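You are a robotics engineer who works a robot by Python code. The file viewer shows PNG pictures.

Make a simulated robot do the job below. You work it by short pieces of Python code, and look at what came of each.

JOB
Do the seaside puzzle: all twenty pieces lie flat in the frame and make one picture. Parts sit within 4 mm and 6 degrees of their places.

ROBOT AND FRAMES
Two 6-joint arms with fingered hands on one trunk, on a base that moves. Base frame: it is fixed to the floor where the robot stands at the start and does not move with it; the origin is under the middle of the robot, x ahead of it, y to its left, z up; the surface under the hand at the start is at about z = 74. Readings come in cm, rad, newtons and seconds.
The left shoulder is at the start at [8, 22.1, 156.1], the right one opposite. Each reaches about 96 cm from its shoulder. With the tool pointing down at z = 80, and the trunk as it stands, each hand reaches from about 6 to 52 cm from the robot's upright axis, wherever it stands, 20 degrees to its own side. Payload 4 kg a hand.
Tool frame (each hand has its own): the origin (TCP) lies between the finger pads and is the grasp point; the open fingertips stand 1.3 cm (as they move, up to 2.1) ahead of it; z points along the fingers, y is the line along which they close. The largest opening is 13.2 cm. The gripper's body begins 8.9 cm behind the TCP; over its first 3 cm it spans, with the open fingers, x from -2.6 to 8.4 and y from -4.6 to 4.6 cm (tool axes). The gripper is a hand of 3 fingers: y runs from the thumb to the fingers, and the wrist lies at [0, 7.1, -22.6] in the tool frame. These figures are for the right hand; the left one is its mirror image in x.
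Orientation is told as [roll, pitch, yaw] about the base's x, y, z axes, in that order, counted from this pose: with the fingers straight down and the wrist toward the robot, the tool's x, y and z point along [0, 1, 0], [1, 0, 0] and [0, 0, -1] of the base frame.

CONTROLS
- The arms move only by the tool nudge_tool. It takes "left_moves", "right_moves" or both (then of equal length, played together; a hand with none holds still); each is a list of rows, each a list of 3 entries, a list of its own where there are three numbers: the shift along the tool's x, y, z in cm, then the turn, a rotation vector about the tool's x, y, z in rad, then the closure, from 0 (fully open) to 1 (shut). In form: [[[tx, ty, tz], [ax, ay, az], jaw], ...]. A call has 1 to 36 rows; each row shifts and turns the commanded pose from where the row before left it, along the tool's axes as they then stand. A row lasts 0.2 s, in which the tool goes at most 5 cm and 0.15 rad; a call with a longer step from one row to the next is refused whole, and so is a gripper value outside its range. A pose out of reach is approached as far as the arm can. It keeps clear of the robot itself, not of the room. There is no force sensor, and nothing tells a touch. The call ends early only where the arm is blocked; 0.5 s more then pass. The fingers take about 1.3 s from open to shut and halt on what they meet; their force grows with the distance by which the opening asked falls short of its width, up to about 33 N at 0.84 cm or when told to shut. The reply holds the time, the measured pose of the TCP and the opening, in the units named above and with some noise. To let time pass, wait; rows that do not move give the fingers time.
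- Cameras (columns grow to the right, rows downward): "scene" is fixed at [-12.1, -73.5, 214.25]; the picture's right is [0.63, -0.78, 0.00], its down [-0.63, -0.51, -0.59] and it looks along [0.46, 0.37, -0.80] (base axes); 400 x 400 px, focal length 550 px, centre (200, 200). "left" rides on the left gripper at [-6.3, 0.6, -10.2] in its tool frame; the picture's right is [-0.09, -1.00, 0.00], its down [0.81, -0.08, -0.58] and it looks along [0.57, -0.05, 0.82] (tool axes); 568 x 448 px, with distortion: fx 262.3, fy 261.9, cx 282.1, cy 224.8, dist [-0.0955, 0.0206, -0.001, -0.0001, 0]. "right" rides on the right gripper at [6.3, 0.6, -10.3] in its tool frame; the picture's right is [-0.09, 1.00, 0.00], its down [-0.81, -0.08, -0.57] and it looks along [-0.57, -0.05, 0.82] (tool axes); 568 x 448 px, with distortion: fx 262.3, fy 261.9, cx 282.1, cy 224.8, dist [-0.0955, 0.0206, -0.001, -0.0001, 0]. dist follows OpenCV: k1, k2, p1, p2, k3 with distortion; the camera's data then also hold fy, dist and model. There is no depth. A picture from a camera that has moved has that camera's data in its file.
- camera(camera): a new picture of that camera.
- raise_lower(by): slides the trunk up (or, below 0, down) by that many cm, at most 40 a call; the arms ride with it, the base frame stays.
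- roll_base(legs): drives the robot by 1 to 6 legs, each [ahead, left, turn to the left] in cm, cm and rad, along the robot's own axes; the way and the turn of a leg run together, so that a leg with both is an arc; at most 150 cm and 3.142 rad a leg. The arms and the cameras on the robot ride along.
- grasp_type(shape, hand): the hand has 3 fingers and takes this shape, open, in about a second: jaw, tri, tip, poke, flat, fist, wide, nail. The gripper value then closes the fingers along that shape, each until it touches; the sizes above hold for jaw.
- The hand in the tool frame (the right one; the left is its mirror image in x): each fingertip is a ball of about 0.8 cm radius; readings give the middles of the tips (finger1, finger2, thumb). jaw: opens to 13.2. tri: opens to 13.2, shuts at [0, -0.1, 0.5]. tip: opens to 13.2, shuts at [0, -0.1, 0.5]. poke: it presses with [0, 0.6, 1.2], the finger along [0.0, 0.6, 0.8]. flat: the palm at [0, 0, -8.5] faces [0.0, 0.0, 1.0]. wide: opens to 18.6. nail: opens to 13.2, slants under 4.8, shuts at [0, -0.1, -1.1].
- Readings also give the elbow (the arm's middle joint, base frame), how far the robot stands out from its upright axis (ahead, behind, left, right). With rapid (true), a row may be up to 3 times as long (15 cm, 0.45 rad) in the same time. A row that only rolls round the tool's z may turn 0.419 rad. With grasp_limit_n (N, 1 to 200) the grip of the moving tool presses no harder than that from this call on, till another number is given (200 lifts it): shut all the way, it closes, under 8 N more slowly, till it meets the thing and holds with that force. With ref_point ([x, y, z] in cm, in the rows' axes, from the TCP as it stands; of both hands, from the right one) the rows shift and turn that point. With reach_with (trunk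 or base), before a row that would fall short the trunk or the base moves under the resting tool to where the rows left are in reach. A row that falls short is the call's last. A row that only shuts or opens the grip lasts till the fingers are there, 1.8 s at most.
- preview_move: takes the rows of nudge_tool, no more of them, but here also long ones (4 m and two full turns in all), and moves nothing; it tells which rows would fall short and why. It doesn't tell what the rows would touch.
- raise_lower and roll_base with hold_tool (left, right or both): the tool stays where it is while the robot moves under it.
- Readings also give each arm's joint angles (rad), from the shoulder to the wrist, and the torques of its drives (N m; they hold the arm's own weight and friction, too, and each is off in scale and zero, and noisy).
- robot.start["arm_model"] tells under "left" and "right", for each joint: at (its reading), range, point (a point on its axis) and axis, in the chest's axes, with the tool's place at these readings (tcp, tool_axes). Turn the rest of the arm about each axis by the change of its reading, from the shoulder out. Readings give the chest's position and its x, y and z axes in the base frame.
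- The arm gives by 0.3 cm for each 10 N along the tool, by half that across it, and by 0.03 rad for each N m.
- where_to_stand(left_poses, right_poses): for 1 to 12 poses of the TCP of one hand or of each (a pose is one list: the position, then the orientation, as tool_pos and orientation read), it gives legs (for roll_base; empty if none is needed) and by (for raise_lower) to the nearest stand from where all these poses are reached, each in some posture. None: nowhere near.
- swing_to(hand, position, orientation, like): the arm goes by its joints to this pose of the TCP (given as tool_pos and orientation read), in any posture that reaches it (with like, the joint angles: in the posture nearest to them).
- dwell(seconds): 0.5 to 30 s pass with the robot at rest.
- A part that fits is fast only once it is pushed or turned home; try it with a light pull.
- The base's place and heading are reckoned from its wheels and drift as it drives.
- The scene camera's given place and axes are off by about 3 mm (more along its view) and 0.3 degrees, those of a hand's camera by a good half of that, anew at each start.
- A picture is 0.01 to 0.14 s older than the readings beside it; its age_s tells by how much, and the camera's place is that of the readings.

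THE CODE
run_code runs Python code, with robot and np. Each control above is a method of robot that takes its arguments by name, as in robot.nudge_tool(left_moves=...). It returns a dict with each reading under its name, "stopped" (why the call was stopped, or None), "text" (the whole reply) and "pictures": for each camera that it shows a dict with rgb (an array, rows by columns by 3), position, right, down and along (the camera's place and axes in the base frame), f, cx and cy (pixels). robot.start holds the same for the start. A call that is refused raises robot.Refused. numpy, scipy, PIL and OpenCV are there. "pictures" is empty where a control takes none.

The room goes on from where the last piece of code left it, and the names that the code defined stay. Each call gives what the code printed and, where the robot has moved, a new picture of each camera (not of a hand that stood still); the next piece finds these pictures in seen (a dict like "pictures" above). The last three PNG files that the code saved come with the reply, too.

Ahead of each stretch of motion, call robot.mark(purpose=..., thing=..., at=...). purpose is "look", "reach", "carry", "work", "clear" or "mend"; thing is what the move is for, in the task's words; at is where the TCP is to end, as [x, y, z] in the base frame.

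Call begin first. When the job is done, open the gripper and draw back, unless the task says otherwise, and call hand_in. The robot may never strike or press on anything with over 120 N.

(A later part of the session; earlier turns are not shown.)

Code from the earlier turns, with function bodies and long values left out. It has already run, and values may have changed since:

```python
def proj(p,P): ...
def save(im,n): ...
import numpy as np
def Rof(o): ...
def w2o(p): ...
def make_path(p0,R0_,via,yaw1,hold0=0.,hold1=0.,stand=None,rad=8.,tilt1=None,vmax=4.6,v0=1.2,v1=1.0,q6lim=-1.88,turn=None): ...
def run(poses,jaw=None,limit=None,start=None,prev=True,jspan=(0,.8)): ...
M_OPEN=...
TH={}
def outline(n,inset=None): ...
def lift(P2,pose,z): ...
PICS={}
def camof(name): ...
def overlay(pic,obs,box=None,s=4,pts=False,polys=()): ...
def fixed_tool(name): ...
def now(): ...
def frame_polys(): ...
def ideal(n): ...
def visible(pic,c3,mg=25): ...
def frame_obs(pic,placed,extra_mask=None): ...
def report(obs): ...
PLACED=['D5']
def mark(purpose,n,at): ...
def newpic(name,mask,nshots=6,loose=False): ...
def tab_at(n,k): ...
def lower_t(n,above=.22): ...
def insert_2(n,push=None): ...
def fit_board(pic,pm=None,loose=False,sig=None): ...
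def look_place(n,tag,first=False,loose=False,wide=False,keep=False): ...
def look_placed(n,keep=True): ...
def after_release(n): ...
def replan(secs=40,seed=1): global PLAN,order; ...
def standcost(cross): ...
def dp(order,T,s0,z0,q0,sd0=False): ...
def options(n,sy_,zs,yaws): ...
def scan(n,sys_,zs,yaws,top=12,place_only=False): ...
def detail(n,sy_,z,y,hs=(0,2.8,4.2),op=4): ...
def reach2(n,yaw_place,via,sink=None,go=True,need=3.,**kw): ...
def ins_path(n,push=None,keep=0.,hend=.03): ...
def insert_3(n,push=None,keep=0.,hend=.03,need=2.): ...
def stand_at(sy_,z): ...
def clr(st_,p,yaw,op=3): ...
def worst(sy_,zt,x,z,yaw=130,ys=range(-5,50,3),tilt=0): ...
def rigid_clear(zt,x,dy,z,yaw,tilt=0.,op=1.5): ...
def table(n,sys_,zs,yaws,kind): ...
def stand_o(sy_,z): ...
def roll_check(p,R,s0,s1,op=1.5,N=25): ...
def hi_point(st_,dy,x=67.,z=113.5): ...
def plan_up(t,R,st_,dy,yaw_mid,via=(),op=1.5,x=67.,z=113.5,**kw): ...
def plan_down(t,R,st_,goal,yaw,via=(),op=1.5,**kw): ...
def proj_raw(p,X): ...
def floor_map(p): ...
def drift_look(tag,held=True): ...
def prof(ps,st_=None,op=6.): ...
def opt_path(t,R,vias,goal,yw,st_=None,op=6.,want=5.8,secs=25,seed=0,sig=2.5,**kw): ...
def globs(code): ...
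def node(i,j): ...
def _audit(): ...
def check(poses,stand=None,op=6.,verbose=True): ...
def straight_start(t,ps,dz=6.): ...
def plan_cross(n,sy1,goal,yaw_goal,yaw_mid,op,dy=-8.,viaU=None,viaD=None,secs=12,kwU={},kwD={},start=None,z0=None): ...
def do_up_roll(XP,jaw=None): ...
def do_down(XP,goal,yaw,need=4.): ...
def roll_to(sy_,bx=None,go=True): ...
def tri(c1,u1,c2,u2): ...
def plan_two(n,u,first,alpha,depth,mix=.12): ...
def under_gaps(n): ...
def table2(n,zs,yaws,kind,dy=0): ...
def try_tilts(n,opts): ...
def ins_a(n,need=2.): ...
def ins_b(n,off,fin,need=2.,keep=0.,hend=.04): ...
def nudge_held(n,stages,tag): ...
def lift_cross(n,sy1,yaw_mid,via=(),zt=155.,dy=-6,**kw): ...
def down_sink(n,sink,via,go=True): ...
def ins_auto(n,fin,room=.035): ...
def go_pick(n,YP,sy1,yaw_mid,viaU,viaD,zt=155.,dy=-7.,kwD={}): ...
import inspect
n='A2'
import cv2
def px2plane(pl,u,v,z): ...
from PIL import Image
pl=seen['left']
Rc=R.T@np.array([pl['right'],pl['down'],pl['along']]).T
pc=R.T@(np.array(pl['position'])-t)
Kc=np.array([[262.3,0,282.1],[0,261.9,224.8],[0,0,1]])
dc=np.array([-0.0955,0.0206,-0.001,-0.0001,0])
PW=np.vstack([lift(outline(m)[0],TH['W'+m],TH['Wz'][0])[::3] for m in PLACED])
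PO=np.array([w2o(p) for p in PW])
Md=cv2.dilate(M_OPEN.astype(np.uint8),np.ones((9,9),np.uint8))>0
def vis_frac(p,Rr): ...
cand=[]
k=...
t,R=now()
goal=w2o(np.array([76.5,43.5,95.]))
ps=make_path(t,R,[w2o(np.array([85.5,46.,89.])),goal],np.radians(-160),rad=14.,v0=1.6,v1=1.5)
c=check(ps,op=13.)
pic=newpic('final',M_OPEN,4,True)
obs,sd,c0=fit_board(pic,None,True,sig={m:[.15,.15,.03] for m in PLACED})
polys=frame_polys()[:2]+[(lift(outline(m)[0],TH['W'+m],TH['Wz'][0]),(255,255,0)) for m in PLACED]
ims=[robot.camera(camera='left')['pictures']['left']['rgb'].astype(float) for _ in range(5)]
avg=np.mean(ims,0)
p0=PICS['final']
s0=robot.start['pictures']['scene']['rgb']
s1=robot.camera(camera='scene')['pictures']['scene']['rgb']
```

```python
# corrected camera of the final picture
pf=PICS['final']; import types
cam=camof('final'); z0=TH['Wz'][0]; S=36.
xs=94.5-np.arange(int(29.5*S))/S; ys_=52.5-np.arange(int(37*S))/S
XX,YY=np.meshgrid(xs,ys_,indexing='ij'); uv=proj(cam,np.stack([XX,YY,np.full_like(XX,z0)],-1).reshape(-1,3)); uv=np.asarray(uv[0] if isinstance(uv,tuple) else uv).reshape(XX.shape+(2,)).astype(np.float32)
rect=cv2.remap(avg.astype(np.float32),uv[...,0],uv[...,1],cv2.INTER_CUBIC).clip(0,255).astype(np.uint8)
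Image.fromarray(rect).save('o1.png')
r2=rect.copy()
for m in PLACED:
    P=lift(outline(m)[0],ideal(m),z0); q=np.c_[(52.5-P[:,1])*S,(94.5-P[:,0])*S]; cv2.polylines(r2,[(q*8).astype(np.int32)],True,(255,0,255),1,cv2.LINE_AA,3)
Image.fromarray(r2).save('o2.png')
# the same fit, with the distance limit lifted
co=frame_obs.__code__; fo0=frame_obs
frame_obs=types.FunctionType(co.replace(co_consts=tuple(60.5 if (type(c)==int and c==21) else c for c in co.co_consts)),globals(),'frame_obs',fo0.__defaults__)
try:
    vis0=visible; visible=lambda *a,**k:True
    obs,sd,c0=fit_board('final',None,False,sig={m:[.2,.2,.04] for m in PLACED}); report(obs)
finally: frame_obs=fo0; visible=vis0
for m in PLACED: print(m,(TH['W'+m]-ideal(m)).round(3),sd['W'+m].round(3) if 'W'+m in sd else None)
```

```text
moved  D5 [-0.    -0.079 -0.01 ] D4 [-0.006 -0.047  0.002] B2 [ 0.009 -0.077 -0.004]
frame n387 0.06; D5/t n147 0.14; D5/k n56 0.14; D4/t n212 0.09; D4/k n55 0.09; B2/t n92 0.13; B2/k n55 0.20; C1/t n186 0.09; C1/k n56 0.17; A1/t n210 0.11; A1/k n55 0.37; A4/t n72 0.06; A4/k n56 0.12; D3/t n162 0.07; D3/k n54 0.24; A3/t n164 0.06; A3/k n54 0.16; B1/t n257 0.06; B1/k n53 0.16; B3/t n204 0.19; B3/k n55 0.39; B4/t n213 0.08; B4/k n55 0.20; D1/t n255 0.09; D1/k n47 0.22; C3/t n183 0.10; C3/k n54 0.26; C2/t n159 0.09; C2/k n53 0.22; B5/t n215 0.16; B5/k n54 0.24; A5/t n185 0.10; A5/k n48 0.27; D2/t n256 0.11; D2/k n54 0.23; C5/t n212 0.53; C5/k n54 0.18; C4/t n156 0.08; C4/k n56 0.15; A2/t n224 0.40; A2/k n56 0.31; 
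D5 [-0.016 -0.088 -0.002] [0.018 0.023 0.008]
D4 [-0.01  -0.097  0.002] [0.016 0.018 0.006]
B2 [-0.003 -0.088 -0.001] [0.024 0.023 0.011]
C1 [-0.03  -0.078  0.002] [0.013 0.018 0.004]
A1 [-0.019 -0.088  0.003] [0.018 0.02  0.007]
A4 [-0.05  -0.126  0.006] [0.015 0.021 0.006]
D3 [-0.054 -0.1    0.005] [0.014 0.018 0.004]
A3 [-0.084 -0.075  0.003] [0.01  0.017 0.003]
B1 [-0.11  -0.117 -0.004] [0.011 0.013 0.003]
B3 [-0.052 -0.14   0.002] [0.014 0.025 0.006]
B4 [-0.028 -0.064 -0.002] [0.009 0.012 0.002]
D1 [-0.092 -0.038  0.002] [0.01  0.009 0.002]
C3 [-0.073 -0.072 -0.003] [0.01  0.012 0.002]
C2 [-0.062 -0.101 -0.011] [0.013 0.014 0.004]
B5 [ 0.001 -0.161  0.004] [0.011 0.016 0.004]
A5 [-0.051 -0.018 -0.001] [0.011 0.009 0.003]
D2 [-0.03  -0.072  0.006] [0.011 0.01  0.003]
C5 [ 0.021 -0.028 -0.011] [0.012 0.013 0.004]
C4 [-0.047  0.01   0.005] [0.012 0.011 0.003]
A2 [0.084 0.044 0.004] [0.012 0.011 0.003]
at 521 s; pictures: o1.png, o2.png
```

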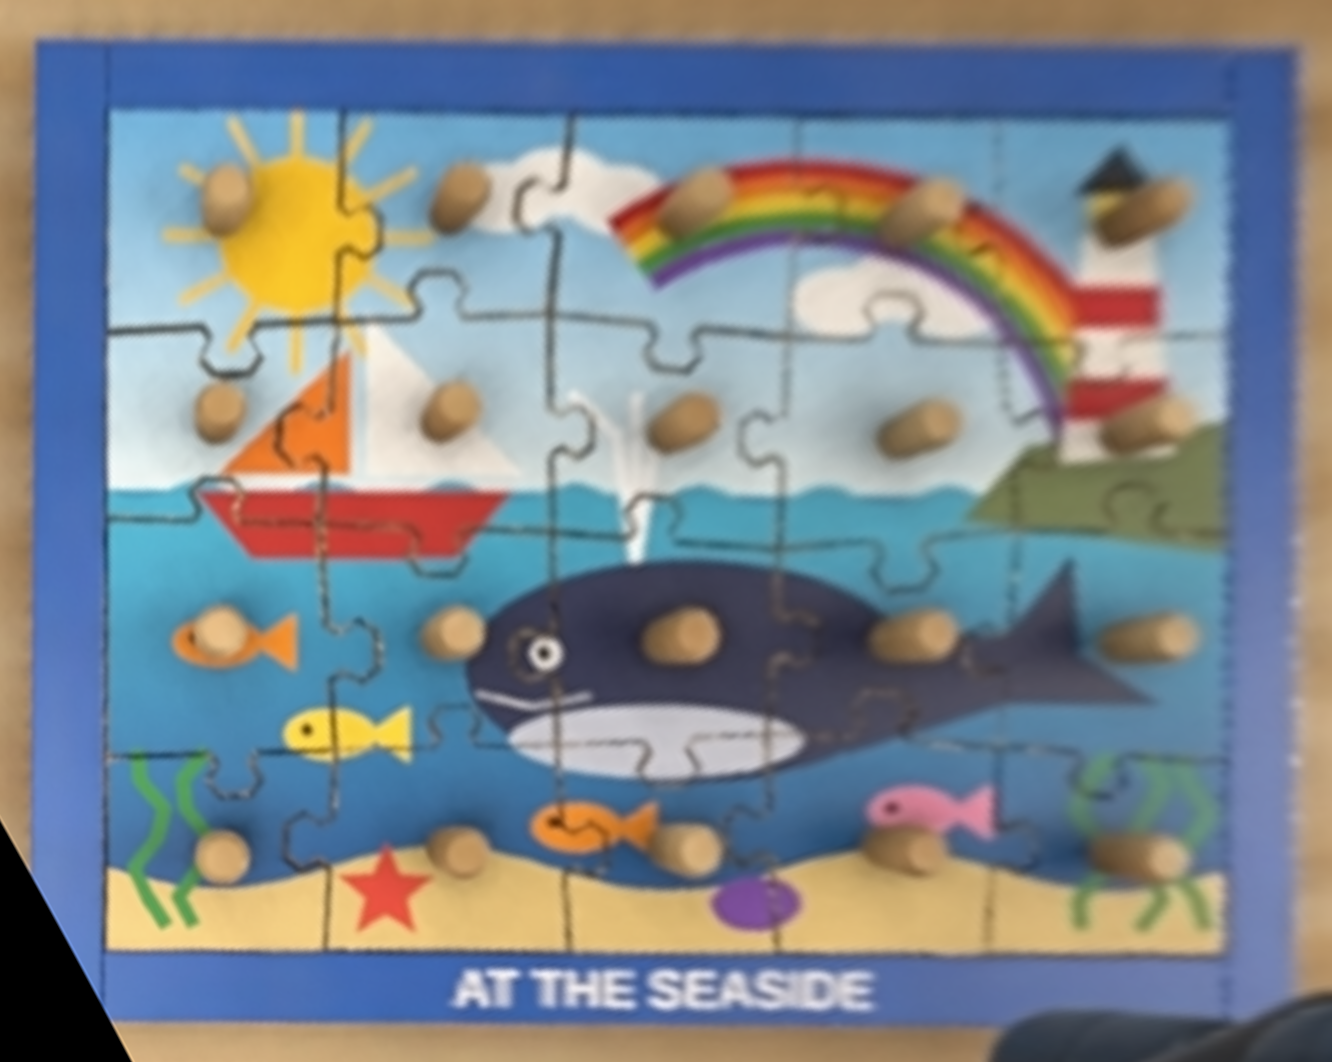

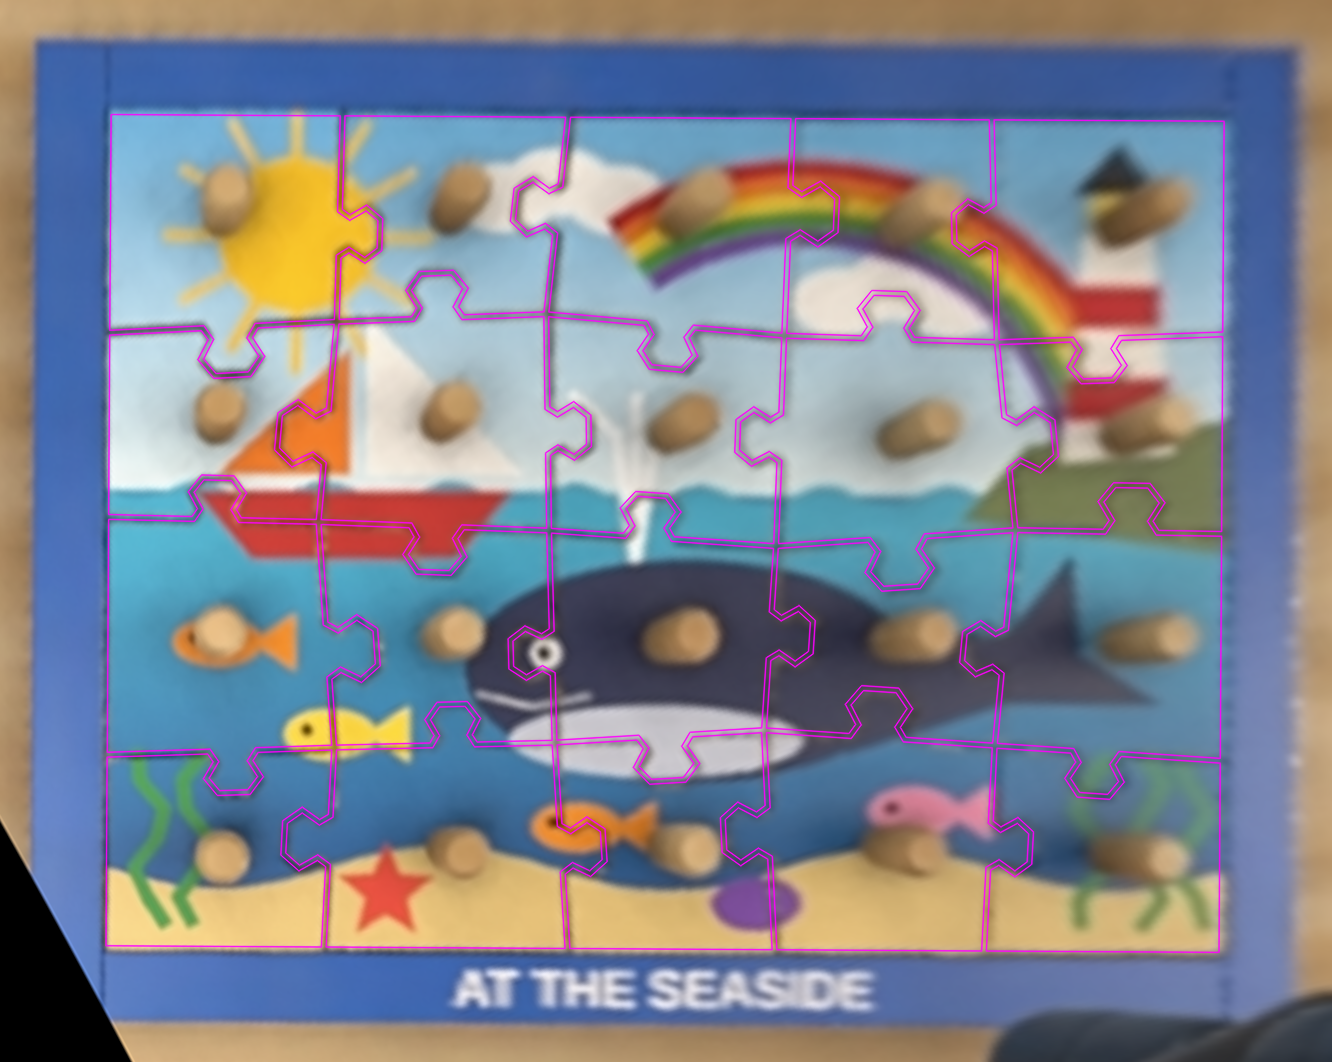

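Request:
hand_in()

```text
Handed in.
```

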